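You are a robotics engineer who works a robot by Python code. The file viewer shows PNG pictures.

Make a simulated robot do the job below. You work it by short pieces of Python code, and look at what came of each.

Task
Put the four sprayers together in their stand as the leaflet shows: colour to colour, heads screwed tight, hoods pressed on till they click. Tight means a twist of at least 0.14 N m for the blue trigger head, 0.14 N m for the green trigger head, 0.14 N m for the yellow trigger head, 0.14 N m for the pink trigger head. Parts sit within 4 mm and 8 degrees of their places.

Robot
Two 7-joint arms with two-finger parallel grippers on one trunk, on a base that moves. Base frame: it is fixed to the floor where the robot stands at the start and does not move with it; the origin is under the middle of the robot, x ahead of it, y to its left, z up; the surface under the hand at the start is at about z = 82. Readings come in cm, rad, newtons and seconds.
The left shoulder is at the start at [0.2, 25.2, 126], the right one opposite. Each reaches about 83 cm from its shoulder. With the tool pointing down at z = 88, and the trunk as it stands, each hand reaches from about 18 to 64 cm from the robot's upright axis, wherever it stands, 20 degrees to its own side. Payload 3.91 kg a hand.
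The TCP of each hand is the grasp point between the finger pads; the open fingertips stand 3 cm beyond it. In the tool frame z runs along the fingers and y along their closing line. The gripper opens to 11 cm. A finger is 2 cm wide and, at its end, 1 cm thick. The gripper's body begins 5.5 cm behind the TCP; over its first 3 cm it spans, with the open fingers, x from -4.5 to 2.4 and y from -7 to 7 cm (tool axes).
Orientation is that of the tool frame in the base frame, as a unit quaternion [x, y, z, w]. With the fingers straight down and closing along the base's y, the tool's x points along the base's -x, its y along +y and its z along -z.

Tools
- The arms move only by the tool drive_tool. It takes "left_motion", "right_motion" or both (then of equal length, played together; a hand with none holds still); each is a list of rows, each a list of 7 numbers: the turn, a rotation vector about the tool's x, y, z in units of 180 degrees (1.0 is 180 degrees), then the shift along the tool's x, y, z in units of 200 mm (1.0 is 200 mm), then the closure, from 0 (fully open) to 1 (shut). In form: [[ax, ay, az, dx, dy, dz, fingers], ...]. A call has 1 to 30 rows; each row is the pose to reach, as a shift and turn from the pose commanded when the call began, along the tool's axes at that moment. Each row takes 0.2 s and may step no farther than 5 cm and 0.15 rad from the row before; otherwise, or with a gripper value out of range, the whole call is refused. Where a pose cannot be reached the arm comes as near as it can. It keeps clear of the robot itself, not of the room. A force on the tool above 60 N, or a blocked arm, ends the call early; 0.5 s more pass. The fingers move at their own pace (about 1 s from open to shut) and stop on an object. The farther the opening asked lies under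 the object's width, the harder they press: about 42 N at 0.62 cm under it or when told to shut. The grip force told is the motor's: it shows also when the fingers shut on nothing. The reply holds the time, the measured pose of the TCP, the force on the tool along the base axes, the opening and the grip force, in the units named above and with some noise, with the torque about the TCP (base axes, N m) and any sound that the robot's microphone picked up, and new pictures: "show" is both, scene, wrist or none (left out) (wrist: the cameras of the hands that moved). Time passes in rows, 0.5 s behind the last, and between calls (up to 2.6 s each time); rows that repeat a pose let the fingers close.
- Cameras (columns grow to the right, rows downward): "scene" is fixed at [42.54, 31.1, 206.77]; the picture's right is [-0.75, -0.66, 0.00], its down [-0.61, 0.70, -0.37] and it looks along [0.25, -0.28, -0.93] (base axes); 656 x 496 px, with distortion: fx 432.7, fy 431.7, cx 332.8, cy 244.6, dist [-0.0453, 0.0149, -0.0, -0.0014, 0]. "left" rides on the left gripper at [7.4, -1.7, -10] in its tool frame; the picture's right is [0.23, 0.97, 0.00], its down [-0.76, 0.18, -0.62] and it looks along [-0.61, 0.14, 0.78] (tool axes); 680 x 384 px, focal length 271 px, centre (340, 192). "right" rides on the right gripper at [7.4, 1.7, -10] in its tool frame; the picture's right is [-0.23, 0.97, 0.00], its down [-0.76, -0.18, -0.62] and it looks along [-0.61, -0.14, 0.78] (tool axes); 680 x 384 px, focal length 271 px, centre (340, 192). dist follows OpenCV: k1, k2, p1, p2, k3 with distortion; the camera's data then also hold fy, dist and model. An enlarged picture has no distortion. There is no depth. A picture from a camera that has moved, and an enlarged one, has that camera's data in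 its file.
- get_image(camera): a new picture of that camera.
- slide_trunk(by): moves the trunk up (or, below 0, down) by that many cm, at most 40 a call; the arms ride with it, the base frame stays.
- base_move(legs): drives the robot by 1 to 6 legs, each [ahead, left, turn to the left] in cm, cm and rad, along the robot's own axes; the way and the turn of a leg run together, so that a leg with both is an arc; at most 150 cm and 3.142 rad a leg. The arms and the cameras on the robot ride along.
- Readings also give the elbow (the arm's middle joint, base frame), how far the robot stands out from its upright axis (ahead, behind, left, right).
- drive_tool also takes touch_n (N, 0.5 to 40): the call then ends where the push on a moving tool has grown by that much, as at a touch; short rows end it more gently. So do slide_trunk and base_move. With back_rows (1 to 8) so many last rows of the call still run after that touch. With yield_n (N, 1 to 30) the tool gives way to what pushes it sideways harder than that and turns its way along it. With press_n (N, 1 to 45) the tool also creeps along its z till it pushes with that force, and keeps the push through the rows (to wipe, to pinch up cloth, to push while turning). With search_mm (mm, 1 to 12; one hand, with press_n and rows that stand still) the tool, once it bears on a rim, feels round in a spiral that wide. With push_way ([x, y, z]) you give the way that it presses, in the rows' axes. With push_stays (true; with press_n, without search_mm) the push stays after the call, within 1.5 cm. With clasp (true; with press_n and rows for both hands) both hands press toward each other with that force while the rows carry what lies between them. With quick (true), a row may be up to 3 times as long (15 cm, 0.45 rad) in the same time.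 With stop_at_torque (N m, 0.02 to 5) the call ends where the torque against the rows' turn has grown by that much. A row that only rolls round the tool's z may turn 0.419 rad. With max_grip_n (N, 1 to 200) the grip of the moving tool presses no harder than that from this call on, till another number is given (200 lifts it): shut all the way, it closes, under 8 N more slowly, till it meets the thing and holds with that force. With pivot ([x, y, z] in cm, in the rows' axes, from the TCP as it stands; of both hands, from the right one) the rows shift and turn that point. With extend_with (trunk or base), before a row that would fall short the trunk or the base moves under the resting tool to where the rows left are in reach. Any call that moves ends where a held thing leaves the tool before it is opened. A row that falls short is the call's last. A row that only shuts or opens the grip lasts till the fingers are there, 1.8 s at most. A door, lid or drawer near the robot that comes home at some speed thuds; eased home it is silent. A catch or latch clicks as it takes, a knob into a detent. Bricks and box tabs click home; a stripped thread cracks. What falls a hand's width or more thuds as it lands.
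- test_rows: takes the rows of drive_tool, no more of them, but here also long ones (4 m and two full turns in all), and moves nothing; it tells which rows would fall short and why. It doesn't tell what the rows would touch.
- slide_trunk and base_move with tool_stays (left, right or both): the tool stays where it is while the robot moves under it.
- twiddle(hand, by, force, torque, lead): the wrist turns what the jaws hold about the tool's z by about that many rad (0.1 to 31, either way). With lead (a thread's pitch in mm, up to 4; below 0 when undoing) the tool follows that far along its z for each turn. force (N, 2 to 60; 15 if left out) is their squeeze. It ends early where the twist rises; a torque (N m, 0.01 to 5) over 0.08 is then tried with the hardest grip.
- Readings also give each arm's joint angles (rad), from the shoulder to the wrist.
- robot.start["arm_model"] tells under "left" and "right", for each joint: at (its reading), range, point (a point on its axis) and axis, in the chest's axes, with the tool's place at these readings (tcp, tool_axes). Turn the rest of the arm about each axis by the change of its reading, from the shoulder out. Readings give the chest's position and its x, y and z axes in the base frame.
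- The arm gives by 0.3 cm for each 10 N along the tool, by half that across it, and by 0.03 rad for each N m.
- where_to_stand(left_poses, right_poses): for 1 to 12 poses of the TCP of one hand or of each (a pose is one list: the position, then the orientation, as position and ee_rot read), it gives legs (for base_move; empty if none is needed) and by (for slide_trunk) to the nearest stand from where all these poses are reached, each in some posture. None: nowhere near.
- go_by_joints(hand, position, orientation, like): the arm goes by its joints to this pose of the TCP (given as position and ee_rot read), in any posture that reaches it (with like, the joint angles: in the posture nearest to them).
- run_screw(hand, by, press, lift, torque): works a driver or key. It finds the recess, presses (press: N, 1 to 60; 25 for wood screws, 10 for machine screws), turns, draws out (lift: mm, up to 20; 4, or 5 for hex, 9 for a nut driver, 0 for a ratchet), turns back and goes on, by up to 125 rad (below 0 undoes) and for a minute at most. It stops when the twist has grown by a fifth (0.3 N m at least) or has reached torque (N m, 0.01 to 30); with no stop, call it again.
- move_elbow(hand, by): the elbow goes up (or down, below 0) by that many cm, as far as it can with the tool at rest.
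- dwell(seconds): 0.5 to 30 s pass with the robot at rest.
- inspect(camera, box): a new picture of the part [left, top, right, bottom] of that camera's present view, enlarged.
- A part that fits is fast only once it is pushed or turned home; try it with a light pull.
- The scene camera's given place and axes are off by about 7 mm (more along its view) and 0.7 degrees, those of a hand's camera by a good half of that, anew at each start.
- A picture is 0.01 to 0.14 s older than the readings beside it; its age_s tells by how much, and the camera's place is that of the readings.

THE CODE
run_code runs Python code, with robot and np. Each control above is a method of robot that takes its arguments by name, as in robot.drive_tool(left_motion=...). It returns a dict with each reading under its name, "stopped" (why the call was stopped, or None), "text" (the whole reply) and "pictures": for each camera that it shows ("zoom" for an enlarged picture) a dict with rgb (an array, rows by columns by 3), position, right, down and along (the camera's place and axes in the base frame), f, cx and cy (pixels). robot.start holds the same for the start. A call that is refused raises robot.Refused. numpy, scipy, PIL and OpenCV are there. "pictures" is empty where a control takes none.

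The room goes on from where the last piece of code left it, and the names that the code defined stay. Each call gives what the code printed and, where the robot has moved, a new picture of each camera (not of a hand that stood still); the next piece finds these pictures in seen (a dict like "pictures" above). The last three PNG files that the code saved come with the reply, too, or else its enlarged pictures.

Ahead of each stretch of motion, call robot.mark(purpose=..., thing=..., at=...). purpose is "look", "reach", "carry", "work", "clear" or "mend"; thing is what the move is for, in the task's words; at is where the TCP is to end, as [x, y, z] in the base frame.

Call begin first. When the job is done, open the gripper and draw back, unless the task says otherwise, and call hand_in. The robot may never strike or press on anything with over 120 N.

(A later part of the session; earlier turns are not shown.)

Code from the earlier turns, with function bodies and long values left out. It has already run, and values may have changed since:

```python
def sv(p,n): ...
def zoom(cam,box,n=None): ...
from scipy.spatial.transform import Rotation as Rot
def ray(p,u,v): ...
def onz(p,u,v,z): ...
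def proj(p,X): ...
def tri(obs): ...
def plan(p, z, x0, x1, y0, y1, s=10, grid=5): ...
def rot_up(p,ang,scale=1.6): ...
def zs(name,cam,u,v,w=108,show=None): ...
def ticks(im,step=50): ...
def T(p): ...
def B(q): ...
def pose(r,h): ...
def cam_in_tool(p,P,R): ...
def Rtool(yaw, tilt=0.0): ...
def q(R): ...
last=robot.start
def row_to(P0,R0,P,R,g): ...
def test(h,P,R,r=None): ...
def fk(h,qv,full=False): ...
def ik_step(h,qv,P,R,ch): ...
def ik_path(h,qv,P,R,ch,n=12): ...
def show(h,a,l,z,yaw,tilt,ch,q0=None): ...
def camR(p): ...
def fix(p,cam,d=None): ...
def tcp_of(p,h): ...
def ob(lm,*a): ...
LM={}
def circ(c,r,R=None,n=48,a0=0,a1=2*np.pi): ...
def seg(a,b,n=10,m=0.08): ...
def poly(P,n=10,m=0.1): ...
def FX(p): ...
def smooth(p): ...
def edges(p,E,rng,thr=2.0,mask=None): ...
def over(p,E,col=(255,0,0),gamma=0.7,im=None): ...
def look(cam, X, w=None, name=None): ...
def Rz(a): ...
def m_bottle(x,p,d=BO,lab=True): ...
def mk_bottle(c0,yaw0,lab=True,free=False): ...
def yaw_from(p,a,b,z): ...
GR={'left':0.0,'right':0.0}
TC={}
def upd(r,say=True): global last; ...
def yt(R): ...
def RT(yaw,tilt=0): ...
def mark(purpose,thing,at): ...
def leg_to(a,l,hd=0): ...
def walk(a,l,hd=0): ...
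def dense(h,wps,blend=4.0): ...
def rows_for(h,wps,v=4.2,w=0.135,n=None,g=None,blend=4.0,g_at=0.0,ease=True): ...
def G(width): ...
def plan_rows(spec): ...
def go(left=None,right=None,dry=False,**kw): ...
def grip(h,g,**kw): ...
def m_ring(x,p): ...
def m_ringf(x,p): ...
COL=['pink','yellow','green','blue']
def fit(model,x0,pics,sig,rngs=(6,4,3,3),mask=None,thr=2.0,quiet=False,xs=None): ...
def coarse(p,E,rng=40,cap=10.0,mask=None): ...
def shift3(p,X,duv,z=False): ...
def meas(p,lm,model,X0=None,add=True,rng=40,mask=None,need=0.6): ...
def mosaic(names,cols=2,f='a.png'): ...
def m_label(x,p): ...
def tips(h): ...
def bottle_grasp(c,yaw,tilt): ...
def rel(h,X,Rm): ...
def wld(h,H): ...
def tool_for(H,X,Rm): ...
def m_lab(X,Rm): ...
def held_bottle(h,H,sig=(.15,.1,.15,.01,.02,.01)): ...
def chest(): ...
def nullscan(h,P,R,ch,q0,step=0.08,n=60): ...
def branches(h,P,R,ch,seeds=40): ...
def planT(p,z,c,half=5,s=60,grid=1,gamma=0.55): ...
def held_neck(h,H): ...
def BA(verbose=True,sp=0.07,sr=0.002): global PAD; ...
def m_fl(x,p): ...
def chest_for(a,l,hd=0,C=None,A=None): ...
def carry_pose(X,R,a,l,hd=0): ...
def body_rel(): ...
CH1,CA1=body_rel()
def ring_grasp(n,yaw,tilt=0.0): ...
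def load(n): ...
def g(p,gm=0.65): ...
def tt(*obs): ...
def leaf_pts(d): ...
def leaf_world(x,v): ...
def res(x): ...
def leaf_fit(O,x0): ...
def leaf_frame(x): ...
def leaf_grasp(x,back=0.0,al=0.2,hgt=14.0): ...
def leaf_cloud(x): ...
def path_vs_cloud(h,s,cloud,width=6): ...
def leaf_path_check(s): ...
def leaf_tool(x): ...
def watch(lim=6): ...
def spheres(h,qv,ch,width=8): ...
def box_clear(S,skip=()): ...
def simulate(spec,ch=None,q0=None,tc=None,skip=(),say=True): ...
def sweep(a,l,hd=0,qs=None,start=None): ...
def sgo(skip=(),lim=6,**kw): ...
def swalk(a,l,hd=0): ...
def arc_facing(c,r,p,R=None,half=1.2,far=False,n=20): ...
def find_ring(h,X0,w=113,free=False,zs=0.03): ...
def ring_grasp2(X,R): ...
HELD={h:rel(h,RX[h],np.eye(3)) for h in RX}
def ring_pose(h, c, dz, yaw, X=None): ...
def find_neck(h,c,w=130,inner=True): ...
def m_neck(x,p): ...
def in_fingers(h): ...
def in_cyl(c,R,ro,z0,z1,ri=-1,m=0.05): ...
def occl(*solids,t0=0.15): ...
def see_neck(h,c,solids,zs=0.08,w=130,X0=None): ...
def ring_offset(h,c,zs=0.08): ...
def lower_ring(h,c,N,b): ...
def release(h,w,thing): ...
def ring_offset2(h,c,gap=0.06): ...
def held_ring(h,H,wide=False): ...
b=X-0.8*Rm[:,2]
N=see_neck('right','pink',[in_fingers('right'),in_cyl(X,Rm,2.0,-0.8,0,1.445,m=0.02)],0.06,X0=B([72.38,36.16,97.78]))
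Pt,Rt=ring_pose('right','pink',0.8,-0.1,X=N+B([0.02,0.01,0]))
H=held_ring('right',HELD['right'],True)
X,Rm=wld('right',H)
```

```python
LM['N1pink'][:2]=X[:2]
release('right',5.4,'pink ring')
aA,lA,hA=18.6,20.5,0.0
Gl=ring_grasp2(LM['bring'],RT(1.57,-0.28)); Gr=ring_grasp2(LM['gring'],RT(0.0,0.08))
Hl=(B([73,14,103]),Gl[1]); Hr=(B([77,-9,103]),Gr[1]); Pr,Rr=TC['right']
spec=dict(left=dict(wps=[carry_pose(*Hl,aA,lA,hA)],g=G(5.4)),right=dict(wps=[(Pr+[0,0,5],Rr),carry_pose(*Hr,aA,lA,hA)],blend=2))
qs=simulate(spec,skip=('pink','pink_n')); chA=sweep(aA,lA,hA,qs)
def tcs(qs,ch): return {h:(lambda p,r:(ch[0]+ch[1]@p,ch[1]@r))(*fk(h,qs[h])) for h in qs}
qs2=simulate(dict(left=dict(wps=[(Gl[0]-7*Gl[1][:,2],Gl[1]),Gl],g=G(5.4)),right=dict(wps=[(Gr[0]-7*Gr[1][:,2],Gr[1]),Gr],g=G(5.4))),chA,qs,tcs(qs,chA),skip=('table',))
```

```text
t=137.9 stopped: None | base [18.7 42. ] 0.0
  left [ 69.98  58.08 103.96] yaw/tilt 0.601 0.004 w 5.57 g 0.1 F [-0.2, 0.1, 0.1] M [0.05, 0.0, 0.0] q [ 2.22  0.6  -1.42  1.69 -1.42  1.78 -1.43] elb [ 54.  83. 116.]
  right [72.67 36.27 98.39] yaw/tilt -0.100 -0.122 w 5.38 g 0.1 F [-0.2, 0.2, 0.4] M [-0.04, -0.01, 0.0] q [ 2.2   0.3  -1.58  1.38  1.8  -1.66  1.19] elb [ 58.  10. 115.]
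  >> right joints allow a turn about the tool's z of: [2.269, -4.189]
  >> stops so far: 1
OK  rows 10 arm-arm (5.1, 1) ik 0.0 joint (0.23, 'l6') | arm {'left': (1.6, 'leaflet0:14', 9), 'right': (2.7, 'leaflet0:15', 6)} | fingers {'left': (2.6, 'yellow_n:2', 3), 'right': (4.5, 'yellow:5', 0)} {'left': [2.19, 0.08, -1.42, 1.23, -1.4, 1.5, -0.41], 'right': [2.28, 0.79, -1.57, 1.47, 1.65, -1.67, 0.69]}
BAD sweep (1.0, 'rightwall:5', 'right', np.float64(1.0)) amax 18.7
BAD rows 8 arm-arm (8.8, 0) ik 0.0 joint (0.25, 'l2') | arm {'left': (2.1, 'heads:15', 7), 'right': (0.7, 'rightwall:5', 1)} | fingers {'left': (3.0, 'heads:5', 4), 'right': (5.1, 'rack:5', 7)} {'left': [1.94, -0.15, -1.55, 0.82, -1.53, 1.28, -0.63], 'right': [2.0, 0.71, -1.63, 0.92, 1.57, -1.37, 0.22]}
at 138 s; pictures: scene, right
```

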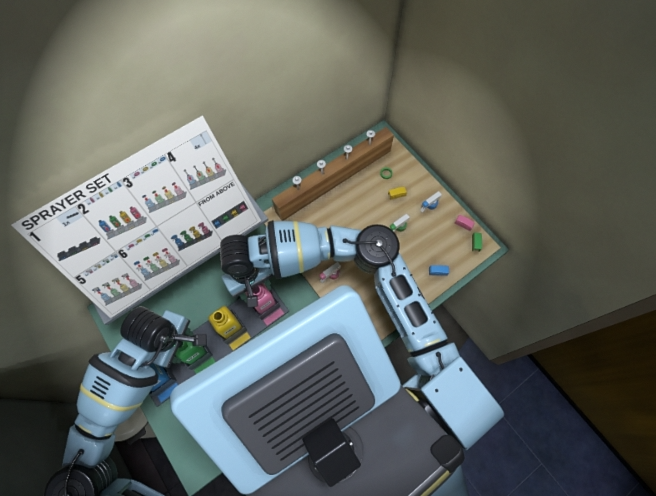

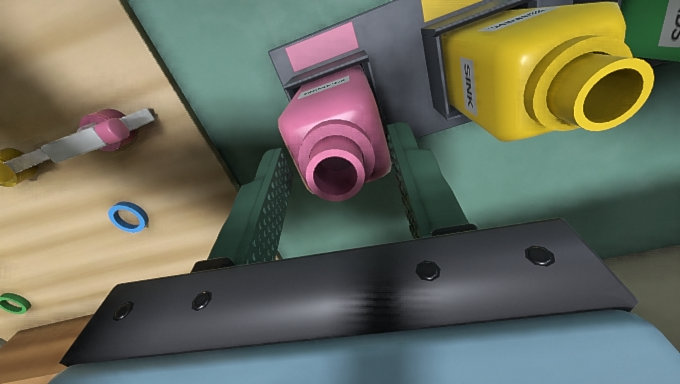

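```python
aA,lA,hA=18.6,22.5,0.0
Hl=(B([71,14,103]),Gl[1]); Hr=(B([81,-10,103]),Gr[1])
spec=dict(left=dict(wps=[carry_pose(*Hl,aA,lA,hA)],g=G(5.4)),right=dict(wps=[(Pr+[0,0,5],Rr),(B([73,19,103.3]),Gr[1]),carry_pose(*Hr,aA,lA,hA)],blend=3))
qs=simulate(spec,skip=('pink','pink_n')); ok=simulate.ok; chA=sweep(aA,lA,hA,qs)
qs2=simulate(dict(left=dict(wps=[(Gl[0]-7*Gl[1][:,2],Gl[1]),Gl],g=G(5.4)),right=dict(wps=[(Gr[0]-7*Gr[1][:,2],Gr[1]),Gr],g=G(5.4))),chA,qs,tcs(qs,chA),skip=('table',))
if ok and sweep.ok and simulate.ok:
    mark('reach','blue ring and green ring',Gl[0])
    sgo(**spec,skip=('pink','pink_n')); swalk(aA,lA,hA)
    sgo(left=dict(wps=[(Gl[0]-7*Gl[1][:,2],Gl[1]),(Gl[0]-3*Gl[1][:,2],Gl[1])],v=3.2),right=dict(wps=[(Gr[0]-7*Gr[1][:,2],Gr[1]),(Gr[0]-3*Gr[1][:,2],Gr[1])],v=3.2))
    ims=[]; RX={}
    for h,n in (('left','bring'),('right','gring')):
        x=find_ring(h,LM[n],zs=0.05); print(T(x[:3]),T(LM[n])); ims.append(find_ring.im); RX[h]=x[:3]
    mosaic(ims)
```

```text
OK  rows 11 arm-arm (5.2, 1) ik 0.0 joint (0.23, 'l6') | arm {'left': (3.6, 'leaflet0:14', 7), 'right': (4.0, 'leaflet1:12', 0)} | fingers {'left': (2.7, 'yellow_n:2', 3), 'right': (4.5, 'yellow:5', 0)} {'left': [2.19, 0.05, -1.43, 1.27, -1.41, 1.48, -0.33], 'right': [2.27, 0.73, -1.58, 1.23, 1.63, -1.67, 0.51]}
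OK  sweep (2.6, 'pink_n:20', 'left', np.float64(0.0)) amax 18.7
OK  rows 8 arm-arm (11.6, 0) ik 0.0 joint (0.17, 'l2') | arm {'left': (2.1, 'heads:15', 7), 'right': (2.7, 'tubes:15', 7)} | fingers {'left': (2.9, 'heads:5', 4), 'right': (5.1, 'rack:5', 7)} {'left': [1.94, -0.23, -1.55, 0.71, -1.52, 1.28, -0.66], 'right': [1.99, 0.72, -1.62, 0.87, 1.58, -1.37, 0.16]}
t=140.8 stopped: None | base [18.7 42. ] 0.0
  left [ 71.08  33.45 102.87] yaw/tilt 1.570 -0.278 w 5.43 g 0.0 F [0.6, -0.4, 0.5] M [-0.01, -0.02, -0.01] q [ 2.2   0.05 -1.42  1.28 -1.41  1.49 -0.33] elb [ 58.  66. 115.]
  right [ 81.06   9.39 103.12] yaw/tilt 0.000 0.076 w 5.38 g 0.1 F [1.2, -0.4, -0.7] M [-0.03, -0.04, 0.02] q [ 2.28  0.73 -1.58  1.23  1.64 -1.68  0.51] elb [ 52.  -3. 117.]
  >> left joints allow a turn about the tool's z of: [2.618, -3.84]
  >> right joints allow a turn about the tool's z of: [2.443, -3.491]
  >> stops so far: 1
OK  sweep (2.4, 'pink_n:20', 'left', np.float64(0.0)) amax 18.7
t=143.4 stopped: None | base [18.5 22.8] 0.005
  left [ 70.94  13.91 102.79] yaw/tilt 1.567 -0.278 w 5.43 g 0.1 F [0.1, 0.7, 0.5] M [-0.01, -0.01, 0.01] q [ 2.2   0.05 -1.42  1.28 -1.41  1.49 -0.33] elb [ 58.  47. 115.]
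  right [ 81.   -10.13 102.98] yaw/tilt -0.002 0.076 w 5.38 g 0.0 F [0.5, 0.7, 0.2] M [0.03, 0.0, 0.03] q [ 2.28  0.72 -1.58  1.23  1.63 -1.68  0.51] elb [ 52. -23. 116.]
  >> stops so far: 1
t=146.0 stopped: None | base [18.5 22.8] 0.005
  left [76.98 10.02 89.37] yaw/tilt 1.566 -0.278 w 5.43 g 0.0 F [-0.5, 0.6, 0.0] M [-0.02, -0.02, 0.02] q [ 2.   -0.18 -1.52  0.8  -1.51  1.33 -0.62] elb [ 57.  39. 108.]
  right [ 84.25 -20.24  89.45] yaw/tilt -0.002 0.078 w 5.38 g 0.1 F [0.1, 0.2, -1.3] M [0.0, -0.04, -0.01] q [ 2.07  0.74 -1.64  0.92  1.59 -1.43  0.18] elb [ 52. -23. 110.]
  >> left joints allow a turn about the tool's z of: [2.269, -3.665]
  >> right joints allow a turn about the tool's z of: [2.793, -3.142]
  >> stops so far: 1
  fit n=125 good=0.88 med=0.39 [76.975 -7.452 83.873]
[76.897  8.22  83.873] [76.936  8.2   83.91 ]
  fit n=126 good=0.88 med=0.33 [ 78.874 -36.981  83.974]
[ 84.71  -20.319  83.974] [ 84.655 -20.262  83.906]
at 146 s; pictures: scene, right, left, a.png
```

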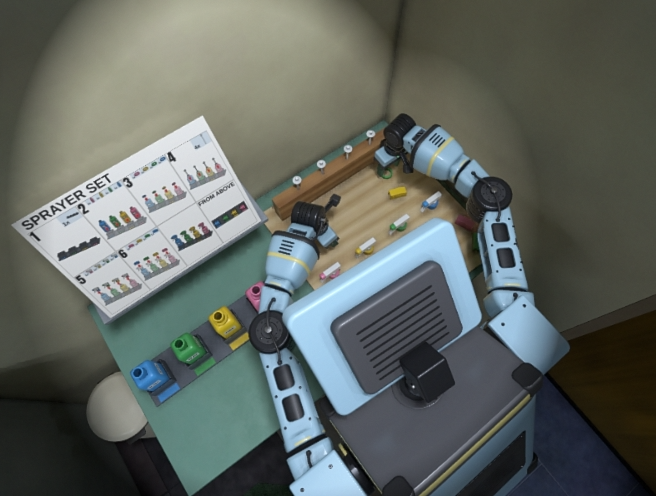

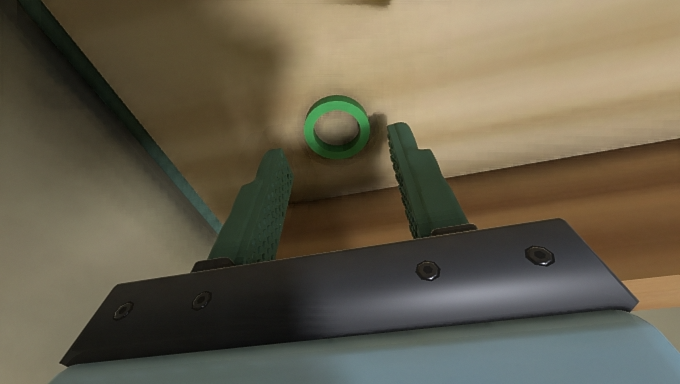

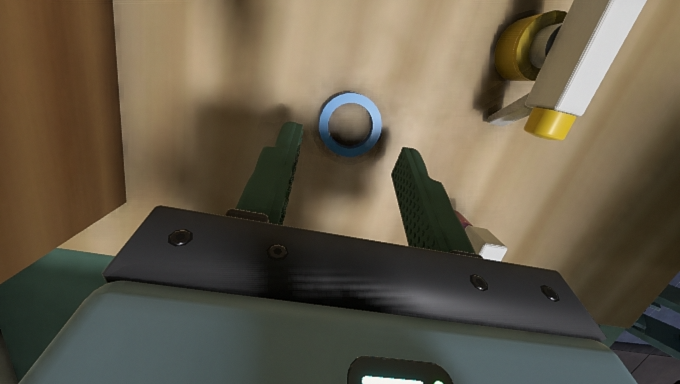

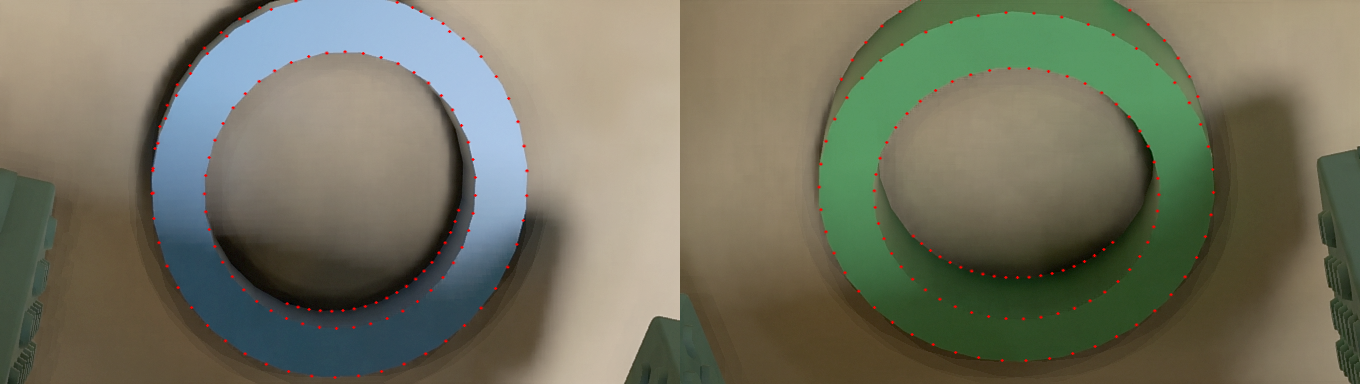

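```python
def ring_grasp2(X,R):
    s=abs(R[2,0]); hz=np.array([1,1,0]); tip=np.r_[X[:2],X[2]-0.8+0.1+s]+R[:,2]*hz*0.2+np.sign(R[2,0])*R[:,0]*hz*(0.3 if s>0.15 else 0)
    return tip-3*R[:,2],R
Gl=ring_grasp2(RX['left'],Gl[1]); Gr=ring_grasp2(RX['right'],Gr[1])
sgo(left=dict(wps=[Gl],v=1.0),right=dict(wps=[Gr],v=1.0),skip=('table',),touch_n=5)
GR.update(left=1.0,right=1.0)
upd(robot.drive_tool(left_motion=[[0,0,0,0,0,0,1.0]],right_motion=[[0,0,0,0,0,0,1.0]],max_grip_n=30)); watch()
HELD={h:rel(h,RX[h],np.eye(3)) for h in RX}; ims=[]
for h in HELD:
    H=held_ring(h,HELD[h]); print(HELD[h][0],H[0],H[1][:,2]); HELD[h]=H; ims.append(held_ring.im)
mosaic(ims)
aB,lB=18.6,62
Hl=ring_pose('left','blue',3.0,1.57); Hr=ring_pose('right','green',3.3,0.0); Hr=(Hr[0]+B([0,-11.5,0]),Hr[1])
Pl,Rl=TC['left']; Pr,Rr=TC['right']
spec=dict(left=dict(wps=[(Pl-5*Rl[:,2],Rl),(B([73,20,103]),Rl),carry_pose(*Hl,aB,lB)],blend=3),right=dict(wps=[(Pr-6*Rr[:,2],Rr),(B([80,-7,101]),Rr),carry_pose(*Hr,aB,lB)],blend=3))
qs=simulate(spec,skip=('table',)); chB=sweep(aB,lB,0,qs)
```

```text
t=147.9 stopped: None | base [18.5 22.8] 0.005
  left [77.04  8.7  86.47] yaw/tilt 1.576 -0.284 w 5.43 g 0.0 F [0.4, 0.3, 1.6] M [0.02, 0.03, -0.07] q [ 1.95 -0.23 -1.54  0.72 -1.53  1.28 -0.64] elb [ 57.  37. 107.]
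  right [ 84.4  -20.34  86.3 ] yaw/tilt -0.001 0.083 w 5.38 g 0.0 F [0.6, 1.1, -0.6] M [0.02, 0.01, -0.03] q [ 2.01  0.73 -1.63  0.88  1.58 -1.38  0.17] elb [ 52. -22. 108.]
  >> left joints allow a turn about the tool's z of: [2.269, -3.665]
  >> right joints allow a turn about the tool's z of: [2.793, -3.142]
  >> stops so far: 1
t=149.4 stopped: None | base [18.5 22.8] 0.005
  left [77.02  8.69 86.46] yaw/tilt 1.576 -0.283 w 3.88 g 24.5 F [0.1, 0.3, -0.8] M [0.01, -0.01, 0.0] q [ 1.95 -0.23 -1.54  0.72 -1.53  1.28 -0.64] elb [ 57.  37. 107.]
  right [ 84.48 -20.38  86.2 ] yaw/tilt 0.007 0.086 w 3.88 g 24.7 F [-0.8, 0.6, 1.1] M [0.0, 0.02, 0.01] q [ 2.01  0.73 -1.62  0.89  1.58 -1.38  0.16] elb [ 52. -22. 109.]
  >> left joints allow a turn about the tool's z of: [2.269, -3.665]
  >> right joints allow a turn about the tool's z of: [2.793, -3.142]
  >> stops so far: 1
  ring fit good 0.89
[-0.274  0.131  2.617] [-0.251  0.001  2.491] [ 0.285 -0.008 -0.958]
  ring fit good 0.95
[-0.036  0.047  2.243] [-0.077 -0.003  2.348] [-0.089  0.005 -0.996]
OK  rows 12 arm-arm (8.7, 11) ik 0.0 joint (0.19, 'l2') | arm {'left': (1.8, 'shelf:14', 5), 'right': (2.9, 'tubes:15', 0)} | fingers {'left': (3.4, 'pink_n:2', 11), 'right': (5.1, 'rack:2', 0)} {'left': [2.17, 0.54, -1.37, 1.6, -1.36, 1.55, -0.48], 'right': [2.31, 0.55, -1.54, 1.65, 1.7, -1.66, 1.11]}
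OK  sweep (2.4, 'pink_n:20', 'right', np.float64(0.75)) amax 18.6
at 149 s; pictures: scene, right, left, a.png
```

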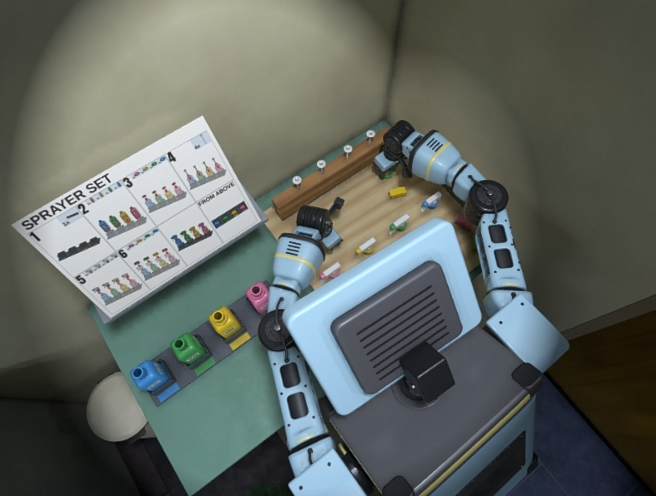

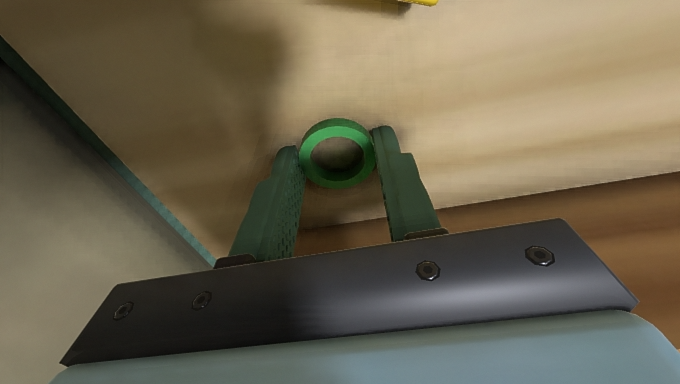

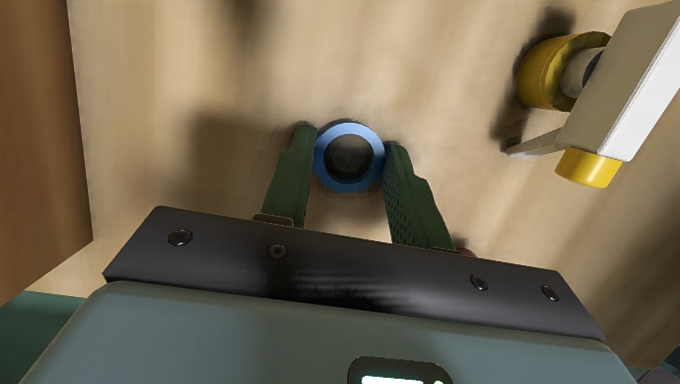

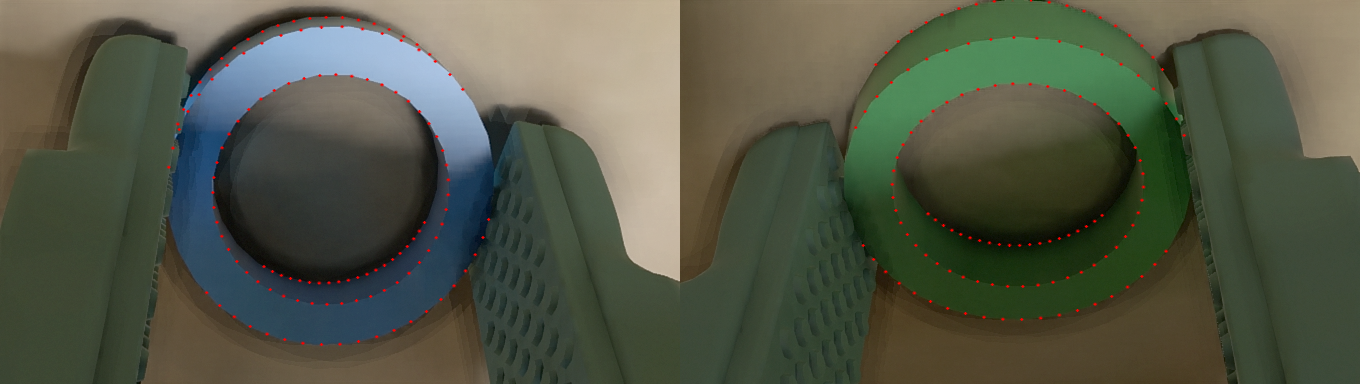

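```python
spec['left']=dict(wps=[(Pl-4*Rl[:,2],Rl),(B([71.5,14,101]),Rl),carry_pose(*Hl,aB,lB)],blend=3)
simulate(spec,skip=('table',))
mark('carry','blue ring and green ring',Hl[0]-[0,0,4.7])
sgo(**spec,skip=('table',)); swalk(aB,lB)
N,b=ring_offset('left','blue')
```

```text
OK  rows 12 arm-arm (8.7, 10) ik 0.0 joint (0.19, 'l2') | arm {'left': (2.7, 'leaflet0:14', 9), 'right': (2.9, 'tubes:15', 0)} | fingers {'left': (3.4, 'pink_n:2', 11), 'right': (5.1, 'rack:2', 0)} {'left': [2.17, 0.54, -1.37, 1.6, -1.36, 1.55, -0.48], 'right': [2.31, 0.55, -1.54, 1.65, 1.7, -1.66, 1.11]}
t=152.4 stopped: None | base [18.5 22.8] 0.005
  left [ 72.21  32.24 103.3 ] yaw/tilt 1.576 -0.285 w 3.88 g 24.9 F [-0.5, 0.0, -0.7] M [-0.02, -0.02, 0.02] q [ 2.17  0.54 -1.39  1.6  -1.35  1.55 -0.48] elb [ 55.  62. 114.]
  right [ 72.18   9.   103.71] yaw/tilt 0.004 0.083 w 3.88 g 25.3 F [0.5, -0.4, -0.4] M [-0.02, 0.01, 0.0] q [ 2.32  0.55 -1.54  1.64  1.71 -1.66  1.1 ] elb [ 55. -17. 118.]
  >> left joints allow a turn about the tool's z of: [2.443, -3.491]
  >> right joints allow a turn about the tool's z of: [1.92, -4.014]
  >> stops so far: 1
OK  sweep (2.5, 'pink_n:20', 'left', np.float64(0.08)) amax 18.6
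t=156.2 stopped: None | base [19.1 61.6] -0.012
  left [ 72.79  70.81 103.28] yaw/tilt 1.562 -0.285 w 3.88 g 24.6 F [0.8, -0.1, 0.8] M [-0.01, 0.01, 0.03] q [ 2.17  0.54 -1.39  1.6  -1.35  1.55 -0.48] elb [ 56. 101. 114.]
  right [ 72.5   47.45 103.62] yaw/tilt -0.010 0.086 w 3.88 g 25.7 F [0.8, 0.8, -0.2] M [0.0, 0.03, 0.0] q [ 2.32  0.55 -1.54  1.64  1.71 -1.66  1.1 ] elb [ 54.  21. 118.]
  >> stops so far: 1
  ring fit good 0.92
  fit n=192 good=0.99 med=0.25 [85.25  54.9   97.825]
ring bottom [ 72.796  70.342 100.051] neck [72.431 70.96  97.825] offset [-0.365  0.618 -2.225] ring axis [0.003 0.    1.   ]
at 156 s; pictures: scene, right, left, a.png
```

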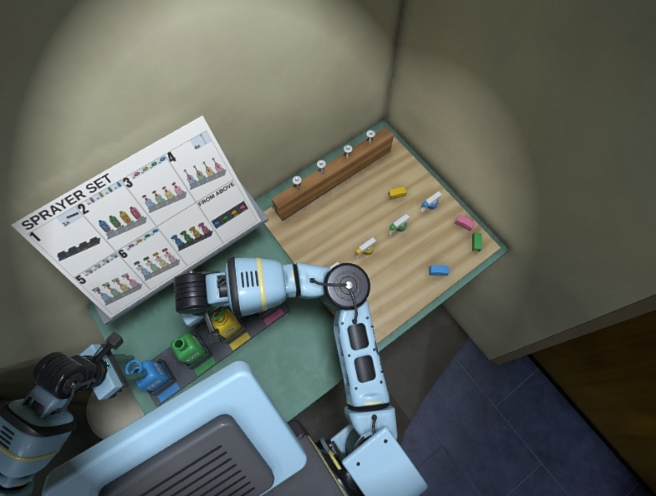

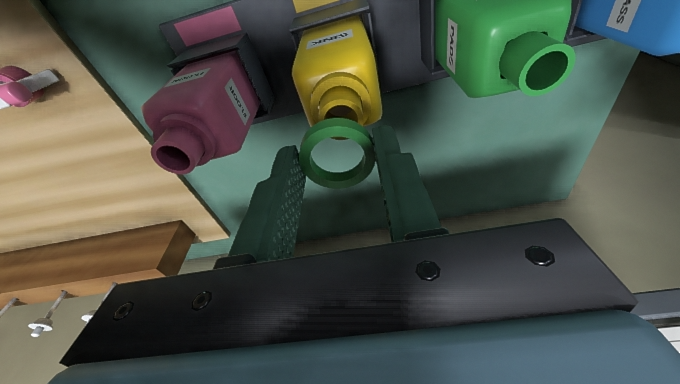

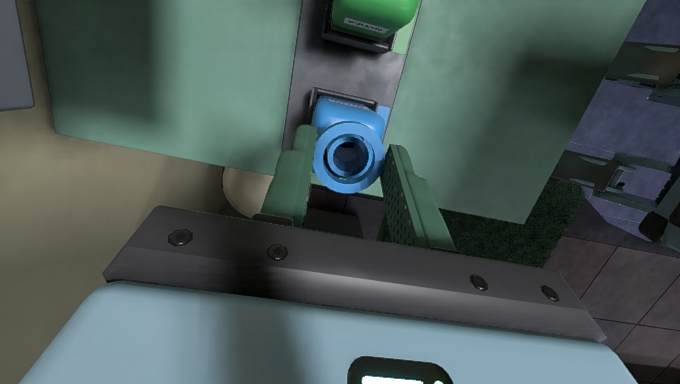

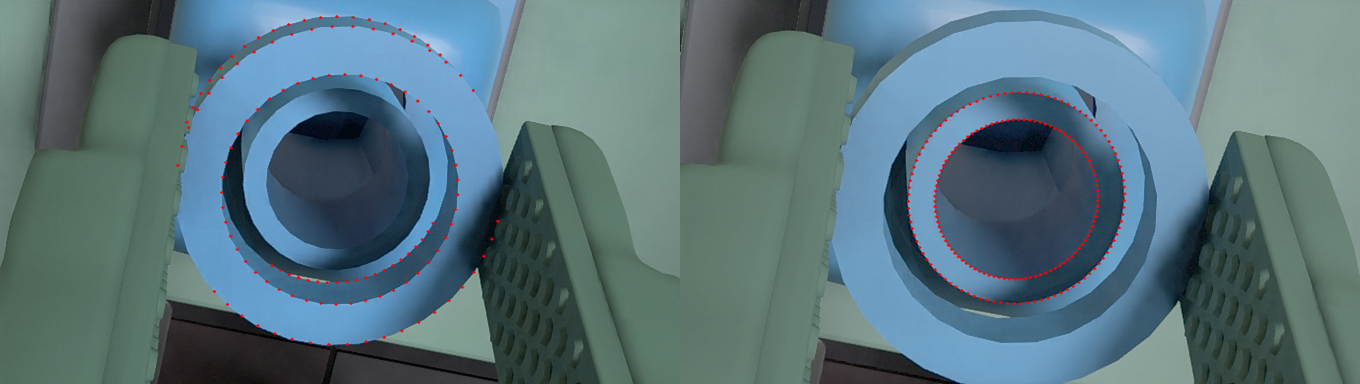

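```python
def ring_on(h,c,N,b):
    P,R=TC[h]; d=N-b
    go(**{h:dict(wps=[(P+d+[0,0,0.4],R)],v=1.0,ease=False)}); watch()
    HELD[h]=held_ring(h,HELD[h]); X,Rm=wld(h,HELD[h]); b=X-0.8*Rm[:,2]
    N=see_neck(h,c,[in_fingers(h),in_cyl(X,Rm,2.0,-0.8,0,1.445,m=0.02)],0.06,X0=N); d=N-b; print('offset',T(d)); im=see_neck.im
    if np.hypot(*d[:2])>0.25 or fit.good<0.4: mosaic([held_ring.im,im]); raise Exception('check')
    P,R=TC[h]
    go(**{h:dict(wps=[(P+d*[1,1,0]-[0,0,0.1],R),(P+d-[0,0,3.0],R)],v=0.6,blend=0.05,ease=False)},touch_n=4)
    X,Rm=wld(h,HELD[h]); dep=N[2]-(X[2]-0.8); print('ring bottom below neck top',dep); mosaic([im,look(h,X,170)]); return dep,N
dep,N=ring_on('left','blue',N,b)
```

```text
t=157.0 stopped: None | base [19.1 61.6] -0.012
  left [ 72.34  71.31 101.4 ] yaw/tilt 1.563 -0.286 w 3.88 g 24.8 F [-0.1, 0.0, -0.8] M [0.01, 0.0, 0.05] q [ 2.14  0.57 -1.4   1.64 -1.38  1.52 -0.48] elb [ 56. 102. 113.]
  right [ 72.41  47.23 103.67] yaw/tilt -0.009 0.084 w 3.88 g 24.8 F [-0.4, -0.3, 0.2] M [-0.03, -0.02, -0.02] q [ 2.32  0.55 -1.54  1.64  1.71 -1.66  1.1 ] elb [ 55.  21. 118.]
  >> left joints allow a turn about the tool's z of: [2.443, -3.491]
  >> stops so far: 1
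  ring fit good 0.96
  fit n=158 good=0.82 med=0.22 [85.163 54.855 97.788]
offset [ 0.003  0.065 -0.391]
t=159.0 stopped: stopped in row 6 (left hand): the force on the tool changed by as much as was asked; the commanded pose now lies on the row's line, as far along as the tool got | base [19.1 61.6] -0.012
  left [72.45 71.38 98.6 ] yaw/tilt 1.562 -0.285 w 3.88 g 24.8 F [-0.4, 0.8, 1.2] M [0.0, -0.02, -0.02] q [ 2.09  0.58 -1.41  1.66 -1.42  1.48 -0.48] elb [ 56. 102. 112.]
  right [ 72.4   47.23 103.67] yaw/tilt -0.009 0.084 w 3.88 g 25.4 F [0.0, 0.2, -0.1] M [-0.01, 0.02, 0.04] q [ 2.32  0.55 -1.54  1.64  1.71 -1.66  1.1 ] elb [ 55.  21. 118.]
  >> left joints allow a turn about the tool's z of: [2.443, -3.491]
  >> stops so far: 1
  >> stopped in row 6 (left hand): the force on the tool changed by as much as was asked; the commanded pose now lies on the row's line, as far along as the tool got
ring bottom below neck top 2.4077722342666448
at 159 s; pictures: scene, left, a.png
```

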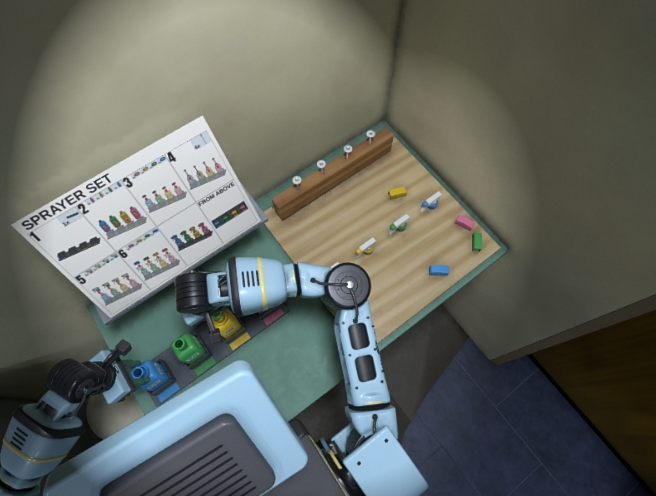

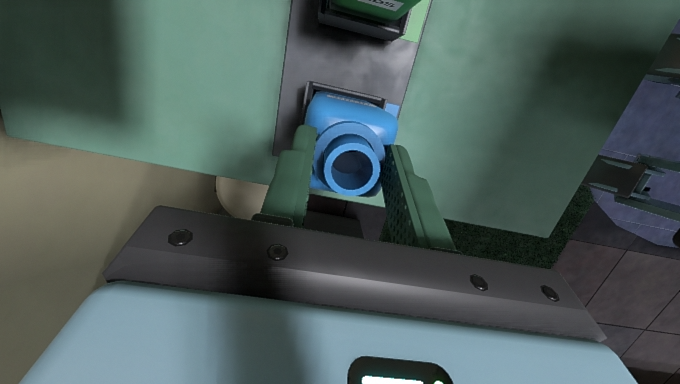

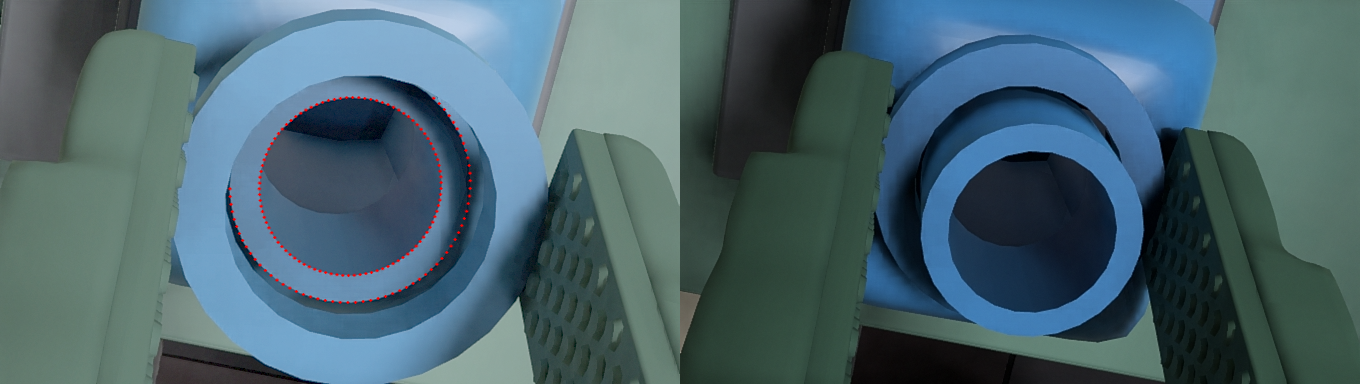

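```python
release('left',5.6,'blue ring')
Pl,Rl=TC['left']; Pr,Rr=TC['right']; Hr=ring_pose('right','green',2.6,0.0)
mark('carry','green ring',Hr[0]-[0,0,4.3])
sgo(left=dict(wps=[(Pl+[0,0,5],Rl),(B([70,80,104]),Rl)],blend=2),right=dict(wps=[(Pr+0.15*(Hr[0]-Pr),Rr),Hr]),skip=('blue','blue_n'))
N,b=ring_offset('right','green')
```

```text
t=159.6 stopped: None | base [19.1 61.6] -0.012
  left [72.44 71.36 98.6 ] yaw/tilt 1.562 -0.285 w 5.57 g 0.0 F [0.0, 0.0, 0.0] M [0.0, -0.01, -0.04] q [ 2.09  0.58 -1.41  1.66 -1.42  1.48 -0.48] elb [ 56. 102. 112.]
  right [ 72.41  47.24 103.68] yaw/tilt -0.009 0.084 w 3.88 g 25.0 F [1.1, 0.1, -1.0] M [0.0, 0.0, -0.01] q [ 2.32  0.55 -1.54  1.64  1.71 -1.66  1.1 ] elb [ 55.  21. 118.]
  >> left joints allow a turn about the tool's z of: [2.443, -3.491]
  >> stops so far: 1
t=161.4 stopped: None | base [19.1 61.6] -0.012
  left [ 70.01  79.87 103.99] yaw/tilt 1.561 -0.284 w 5.57 g 0.1 F [-0.1, -0.2, -0.2] M [-0.03, 0.02, 0.0] q [ 2.15  0.8  -1.32  1.77 -1.31  1.61 -0.56] elb [ 51. 109. 113.]
  right [ 72.24  59.38 102.74] yaw/tilt -0.003 0.089 w 3.88 g 24.8 F [-0.4, -0.2, 0.8] M [0.02, -0.01, -0.02] q [ 2.3   0.23 -1.54  1.47  1.7  -1.63  1.23] elb [ 58.  31. 118.]
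  >> left joints allow a turn about the tool's z of: [2.443, -3.665]
  >> right joints allow a turn about the tool's z of: [1.745, -4.189]
  >> stops so far: 1
  ring fit good 0.94
  fit n=102 good=0.53 med=0.34 [82.896 43.471 97.754]
ring bottom [72.545 59.405 99.58 ] neck [72.43  59.291 97.754] offset [-0.116 -0.114 -1.827] ring axis [-0.003 -0.006  1.   ]
at 161 s; pictures: scene, right, left, a.png
```

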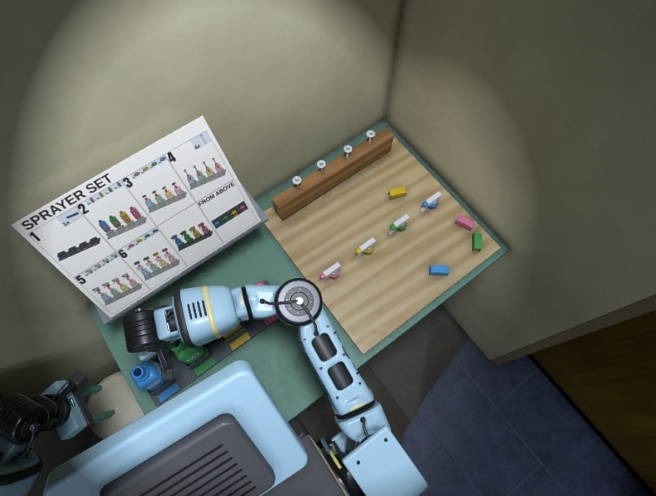

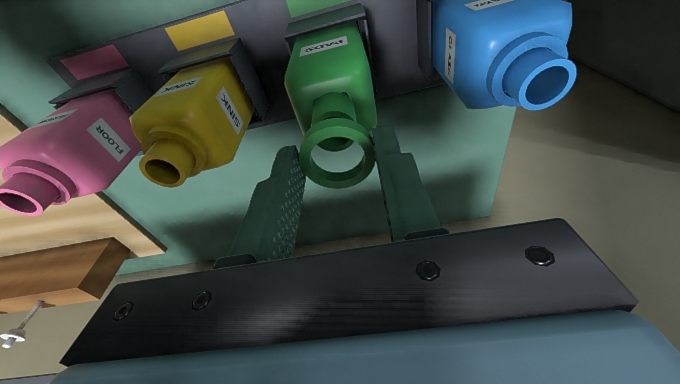

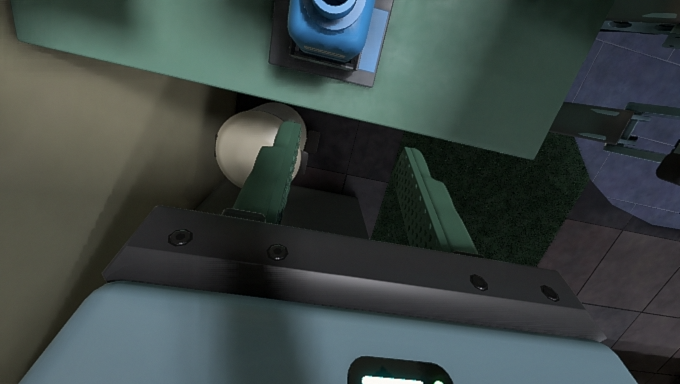

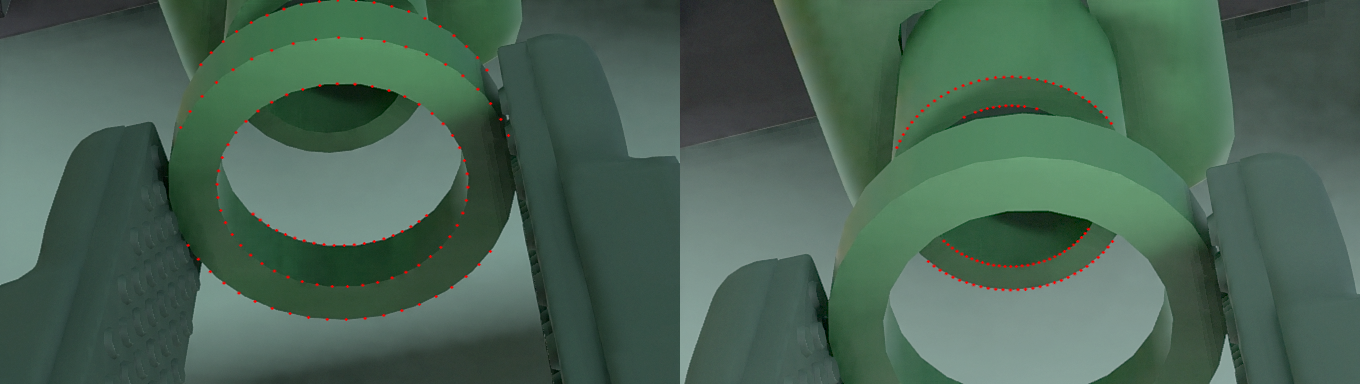

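```python
dep,N=ring_on('right','green',N,b)
```

```text
t=162.2 stopped: None | base [19.1 61.6] -0.012
  left [ 70.01  79.86 103.98] yaw/tilt 1.561 -0.283 w 5.57 g 0.1 F [0.5, 0.3, 0.4] M [0.01, 0.0, 0.01] q [ 2.15  0.8  -1.32  1.76 -1.31  1.61 -0.56] elb [ 51. 108. 113.]
  right [ 72.12  59.18 101.31] yaw/tilt -0.000 0.090 w 3.88 g 25.1 F [-0.1, 0.5, 0.4] M [0.03, -0.01, 0.03] q [ 2.28  0.24 -1.56  1.49  1.68 -1.61  1.24] elb [ 58.  31. 117.]
  >> right joints allow a turn about the tool's z of: [1.745, -4.189]
  >> stops so far: 1
  ring fit good 0.91
  fit n=105 good=0.47 med=0.44 [82.926 43.42  97.752]
offset [ 0.031  0.042 -0.391]
t=164.3 stopped: stopped in row 6 (right hand): the force on the tool changed by as much as was asked; the commanded pose now lies on the row's line, as far along as the tool got | base [19.1 61.6] -0.012
  left [ 69.99  79.85 103.98] yaw/tilt 1.561 -0.283 w 5.57 g 0.1 F [-0.3, 0.7, 0.9] M [-0.02, 0.01, 0.0] q [ 2.15  0.8  -1.32  1.76 -1.31  1.61 -0.56] elb [ 51. 108. 113.]
  right [72.12 59.08 98.38] yaw/tilt -0.001 0.090 w 3.88 g 24.8 F [-1.2, 0.5, 0.9] M [-0.01, 0.03, 0.0] q [ 2.24  0.25 -1.6   1.51  1.65 -1.56  1.25] elb [ 58.  31. 116.]
  >> right joints allow a turn about the tool's z of: [1.745, -4.189]
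  >> stops so far: 1
  >> stopped in row 6 (right hand): the force on the tool changed by as much as was asked; the commanded pose now lies on the row's line, as far along as the tool got
ring bottom below neck top 2.5320861894833087
at 164 s; pictures: scene, right, a.png
```

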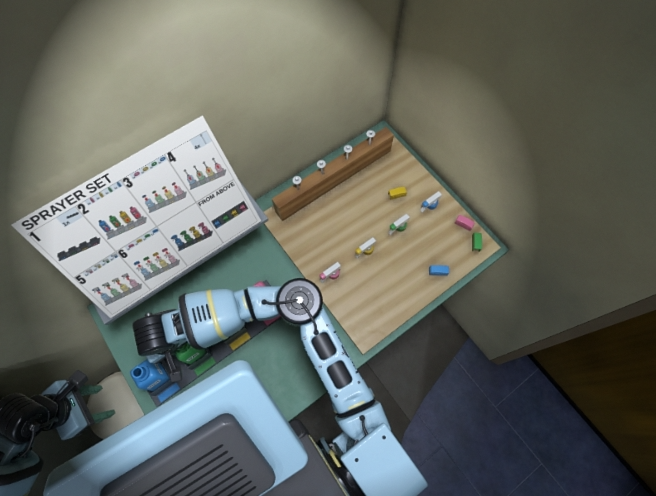

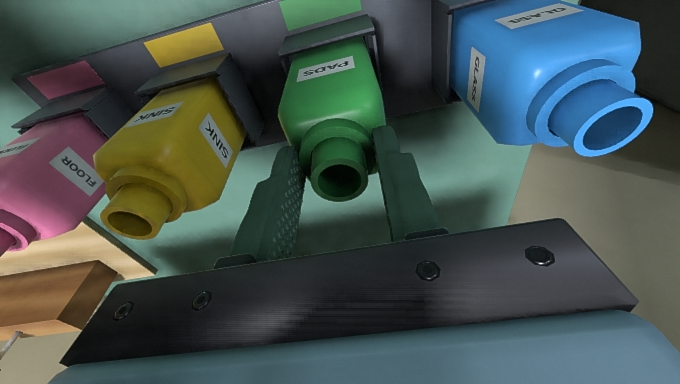

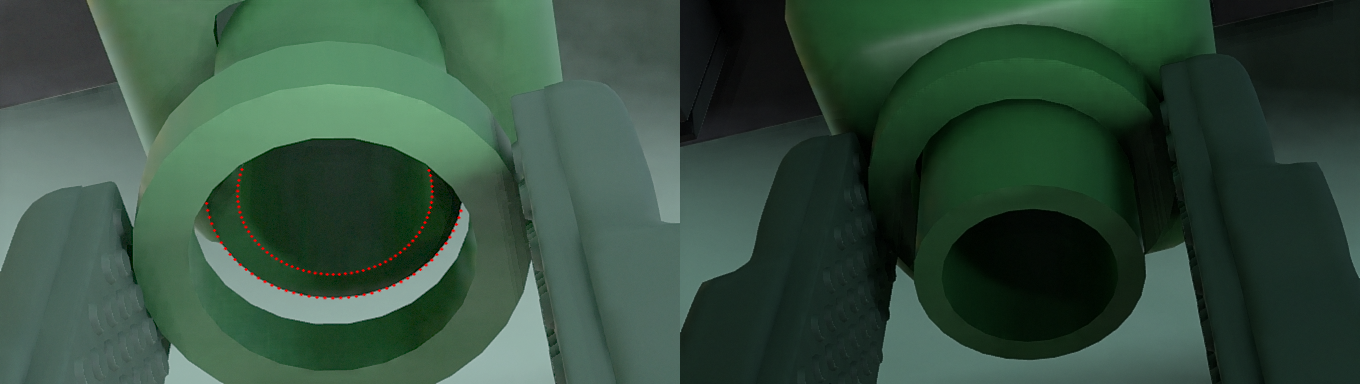

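```python
release('right',5.2,'green ring')
TL_={'t1':LM['t1f'].copy(),'t2':LM['t2f']+B([0.1,0.25,0]),'t3':LM['t3f']+B([0,-0.3,0]),'t4':LM['t4f'].copy()}
def tube_grasp(X,R):
    s=abs(R[2,0]); tip=np.array(X)+[0,0,0.1+s]-R[:,0]*np.array([1,1,0])*0.35+R[:,2]*np.array([1,1,0])*0.25
    return tip-3*R[:,2],R
def aim_yaw(ch,X):
    sh=T(ch[0]+ch[1]@[2,-25.2,0]); d=T(X)-sh; return np.arctan2(d[1],d[0])
for lr,hd in ((40,0.4),(42,0.5),(38,0.55)):
  ch=chest_for(18.6,lr,hd,CH1,CA1); print(lr,hd,T(ch[0]+ch[1]@[2,-25.2,0]).round(1))
  for tilt in (0.35,):
    qq=np.array(last['right_joint angles'])
    for t,c in zip(TL_,COL):
        y=aim_yaw(ch,TL_[t]); P,R=tube_grasp(TL_[t],RT(y,tilt)); y2=aim_yaw(ch,LM['N1'+c]); P2,R2=tube_grasp(LM['N1'+c]+[0,0,0.2],RT(y2*0.7,tilt))
        for nm,PP,RR in ((t,P,R),(t+'up',P+[0,0,10],R),(c+'up',P2+[0,0,15],R2),(c,P2,R2)):
            qq,e,pts=ik_path('right',qq,PP,RR,ch,10); print('   %-9s'%nm,qq.round(2),'err %.1f'%e,box_clear(spheres('right',qq,ch,3)[:18]))
```

```text
t=164.9 stopped: None | base [19.1 61.6] -0.012
  left [ 70.01  79.85 103.98] yaw/tilt 1.561 -0.283 w 5.57 g 0.0 F [0.2, 0.5, -0.2] M [0.01, 0.02, 0.02] q [ 2.15  0.8  -1.32  1.76 -1.31  1.61 -0.56] elb [ 51. 108. 113.]
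  right [72.05 59.27 98.33] yaw/tilt -0.001 0.097 w 5.19 g 0.1 F [-0.7, 0.2, 0.4] M [-0.01, -0.02, 0.01] q [ 2.25  0.25 -1.6   1.52  1.64 -1.56  1.26] elb [ 58.  31. 116.]
  >> right joints allow a turn about the tool's z of: [1.745, -4.189]
  >> stops so far: 1
40 0.4 [ 34.9  19.1 112.1]
   t1        [ 2.29  1.26 -1.68  1.43  1.39 -1.43  0.75] err 0.0 (6.5, 'shelf:15')
   t1up      [ 2.45  1.18 -1.62  1.31  1.41 -1.65  0.67] err 0.0 (7.9, 'leaflet3:15')
   pinkup    [ 2.56  0.88 -1.48  1.96  1.73 -1.76  1.19] err 0.0 (13.8, 'leaflet2:14')
   pink      [ 2.32  0.97 -1.63  2.18  1.44 -1.52  1.31] err 0.0 (7.9, 'leaflet0:14')
   t2        [ 2.3   1.35 -1.68  1.31  1.37 -1.43  0.69] err 0.0 (6.5, 'tubes:15')
   t2up      [ 2.47  1.26 -1.61  1.18  1.34 -1.66  0.6 ] err 0.0 (7.8, 'rearwall:15')
   yellowup  [ 2.51  0.58 -1.47  1.74  1.68 -1.69  1.13] err 0.0 (13.0, 'leaflet2:14')
   yellow    [ 2.29  0.65 -1.62  1.95  1.43 -1.47  1.27] err 0.0 (7.1, 'leaflet0:14')
   t3        [ 2.31  1.38 -1.68  1.08  1.36 -1.42  0.57] err 0.0 (6.5, 'tubes:15')
   t3up      [ 2.5   1.27 -1.61  0.93  1.27 -1.64  0.46] err 0.0 (7.3, 'rearwall:15')
   greenup   [ 2.47  0.25 -1.48  1.39  1.64 -1.63  0.99] err 0.0 (12.5, 'leaflet2:14')
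   green     [ 2.26  0.32 -1.62  1.61  1.45 -1.43  1.14] err 0.0 (6.5, 'leaflet0:14')
   t4        [ 2.32  1.31 -1.7   0.69  1.39 -1.37  0.37] err 0.0 (6.5, 'tubes:15')
   t4up      [ 2.54  1.11 -1.68  0.36  1.27 -1.53  0.18] err 0.0 (6.9, 'rearwall:15')
   blueup    [ 2.48 -0.14 -1.53  0.81  1.66 -1.57  0.72] err 0.0 (12.2, 'leaflet2:14')
   blue      [ 2.26 -0.04 -1.66  1.12  1.52 -1.35  0.92] err 0.0 (6.1, 'leaflet0:14')
42 0.5 [ 36.9  22.9 112.1]
   t1        [ 2.33  1.46 -1.68  1.49  1.34 -1.48  0.78] err 0.0 (6.4, 'shelf:15')
   t1up      [ 2.49  1.37 -1.59  1.37  1.33 -1.72  0.69] err 0.0 (7.8, 'leaflet3:15')
   pinkup    [ 2.59  1.07 -1.46  2.07  1.74 -1.84  1.25] err 0.0 (14.0, 'leaflet2:14')
   pink      [ 2.33  1.19 -1.62  2.3   1.44 -1.58  1.35] err 0.0 (8.2, 'leaflet0:14')
   t2        [ 2.33  1.53 -1.65  1.34  1.31 -1.48  0.69] err 0.0 (6.5, 'tubes:15')
   t2up      [ 2.49  1.43 -1.54  1.21  1.25 -1.73  0.6 ] err 0.0 (7.5, 'rearwall:15')
   yellowup  [ 2.51  0.77 -1.44  1.88  1.69 -1.76  1.2 ] err 0.0 (13.2, 'leaflet2:14')
   yellow    [ 2.27  0.85 -1.59  2.1   1.42 -1.54  1.33] err 0.0 (7.3, 'leaflet0:14')
   t3        [ 2.3   1.54 -1.6   1.08  1.29 -1.46  0.56] err 0.0 (6.5, 'tubes:15')
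   t3up      [ 2.49  1.42 -1.47  0.93  1.13 -1.71  0.43] err 0.0 (7.0, 'rearwall:15')
   greenup   [ 2.45  0.45 -1.42  1.58  1.61 -1.71  1.09] err 0.0 (12.6, 'leaflet2:14')
   green     [ 2.22  0.52 -1.56  1.8   1.4  -1.51  1.22] err 0.0 (6.6, 'leaflet0:14')
   t4        [ 2.29  1.43 -1.55  0.62  1.28 -1.41  0.32] err 0.0 (6.5, 'tubes:15')
   t4up      [ 2.62  1.15 -1.52  0.15  1.01 -1.52  0.07] err 0.2 (6.8, 'rearwall:15')
   blueup    [ 2.49  1.06 -1.41  0.15  2.2  -1.9  -0.22] err 66.7 (4.8, 'rearwall:14')
   blue      [ 2.26  0.86 -1.46  0.15  2.21 -1.9  -0.5 ] err 57.8 (-0.3, 'rearwall:14')
38 0.55 [ 37.8  19.8 112.1]
   t1        [ 2.34  1.5  -1.68  1.57  1.33 -1.5   0.82] err 0.0 (6.5, 'shelf:15')
   t1up      [ 2.49  1.4  -1.57  1.45  1.34 -1.75  0.74] err 0.0 (7.8, 'leaflet3:15')
   pinkup    [ 2.58  1.03 -1.45  2.06  1.74 -1.84  1.27] err 0.0 (13.7, 'leaflet2:14')
   pink      [ 2.33  1.15 -1.62  2.29  1.44 -1.58  1.37] err 0.0 (7.9, 'leaflet0:14')
   t2        [ 2.33  1.59 -1.64  1.45  1.3  -1.51  0.75] err 0.0 (6.5, 'tubes:15')
   t2up      [ 2.48  1.48 -1.5   1.33  1.25 -1.77  0.65] err 0.0 (7.7, 'rearwall:15')
   yellowup  [ 2.49  0.73 -1.43  1.84  1.67 -1.77  1.2 ] err 0.0 (13.0, 'leaflet2:14')
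   yellow    [ 2.25  0.81 -1.57  2.06  1.41 -1.55  1.33] err 0.0 (7.0, 'leaflet0:14')
   t3        [ 2.29  1.63 -1.57  1.23  1.27 -1.5   0.63] err 0.0 (6.5, 'tubes:15')
   t3up      [ 2.45  1.51 -1.4   1.1   1.13 -1.77  0.51] err 0.0 (7.2, 'rearwall:15')
   greenup   [ 2.42  0.41 -1.4   1.51  1.57 -1.73  1.06] err 0.0 (12.2, 'leaflet1:5')
   green     [ 2.19  0.48 -1.53  1.73  1.37 -1.53  1.2 ] err 0.0 (6.4, 'leaflet0:14')
   t4        [ 2.24  1.59 -1.48  0.9   1.25 -1.46  0.46] err 0.0 (6.5, 'tubes:15')
   t4up      [ 2.48  1.43 -1.31  0.71  0.95 -1.71  0.3 ] err 0.0 (6.7, 'rearwall:15')
   blueup    [ 2.39  0.04 -1.39  0.99  1.48 -1.68  0.82] err 0.0 (12.1, 'leaflet2:14')
   blue      [ 2.16  0.14 -1.5   1.26  1.35 -1.49  0.99] err 0.0 (6.0, 'leaflet0:14')
at 165 s; pictures: scene, right
```

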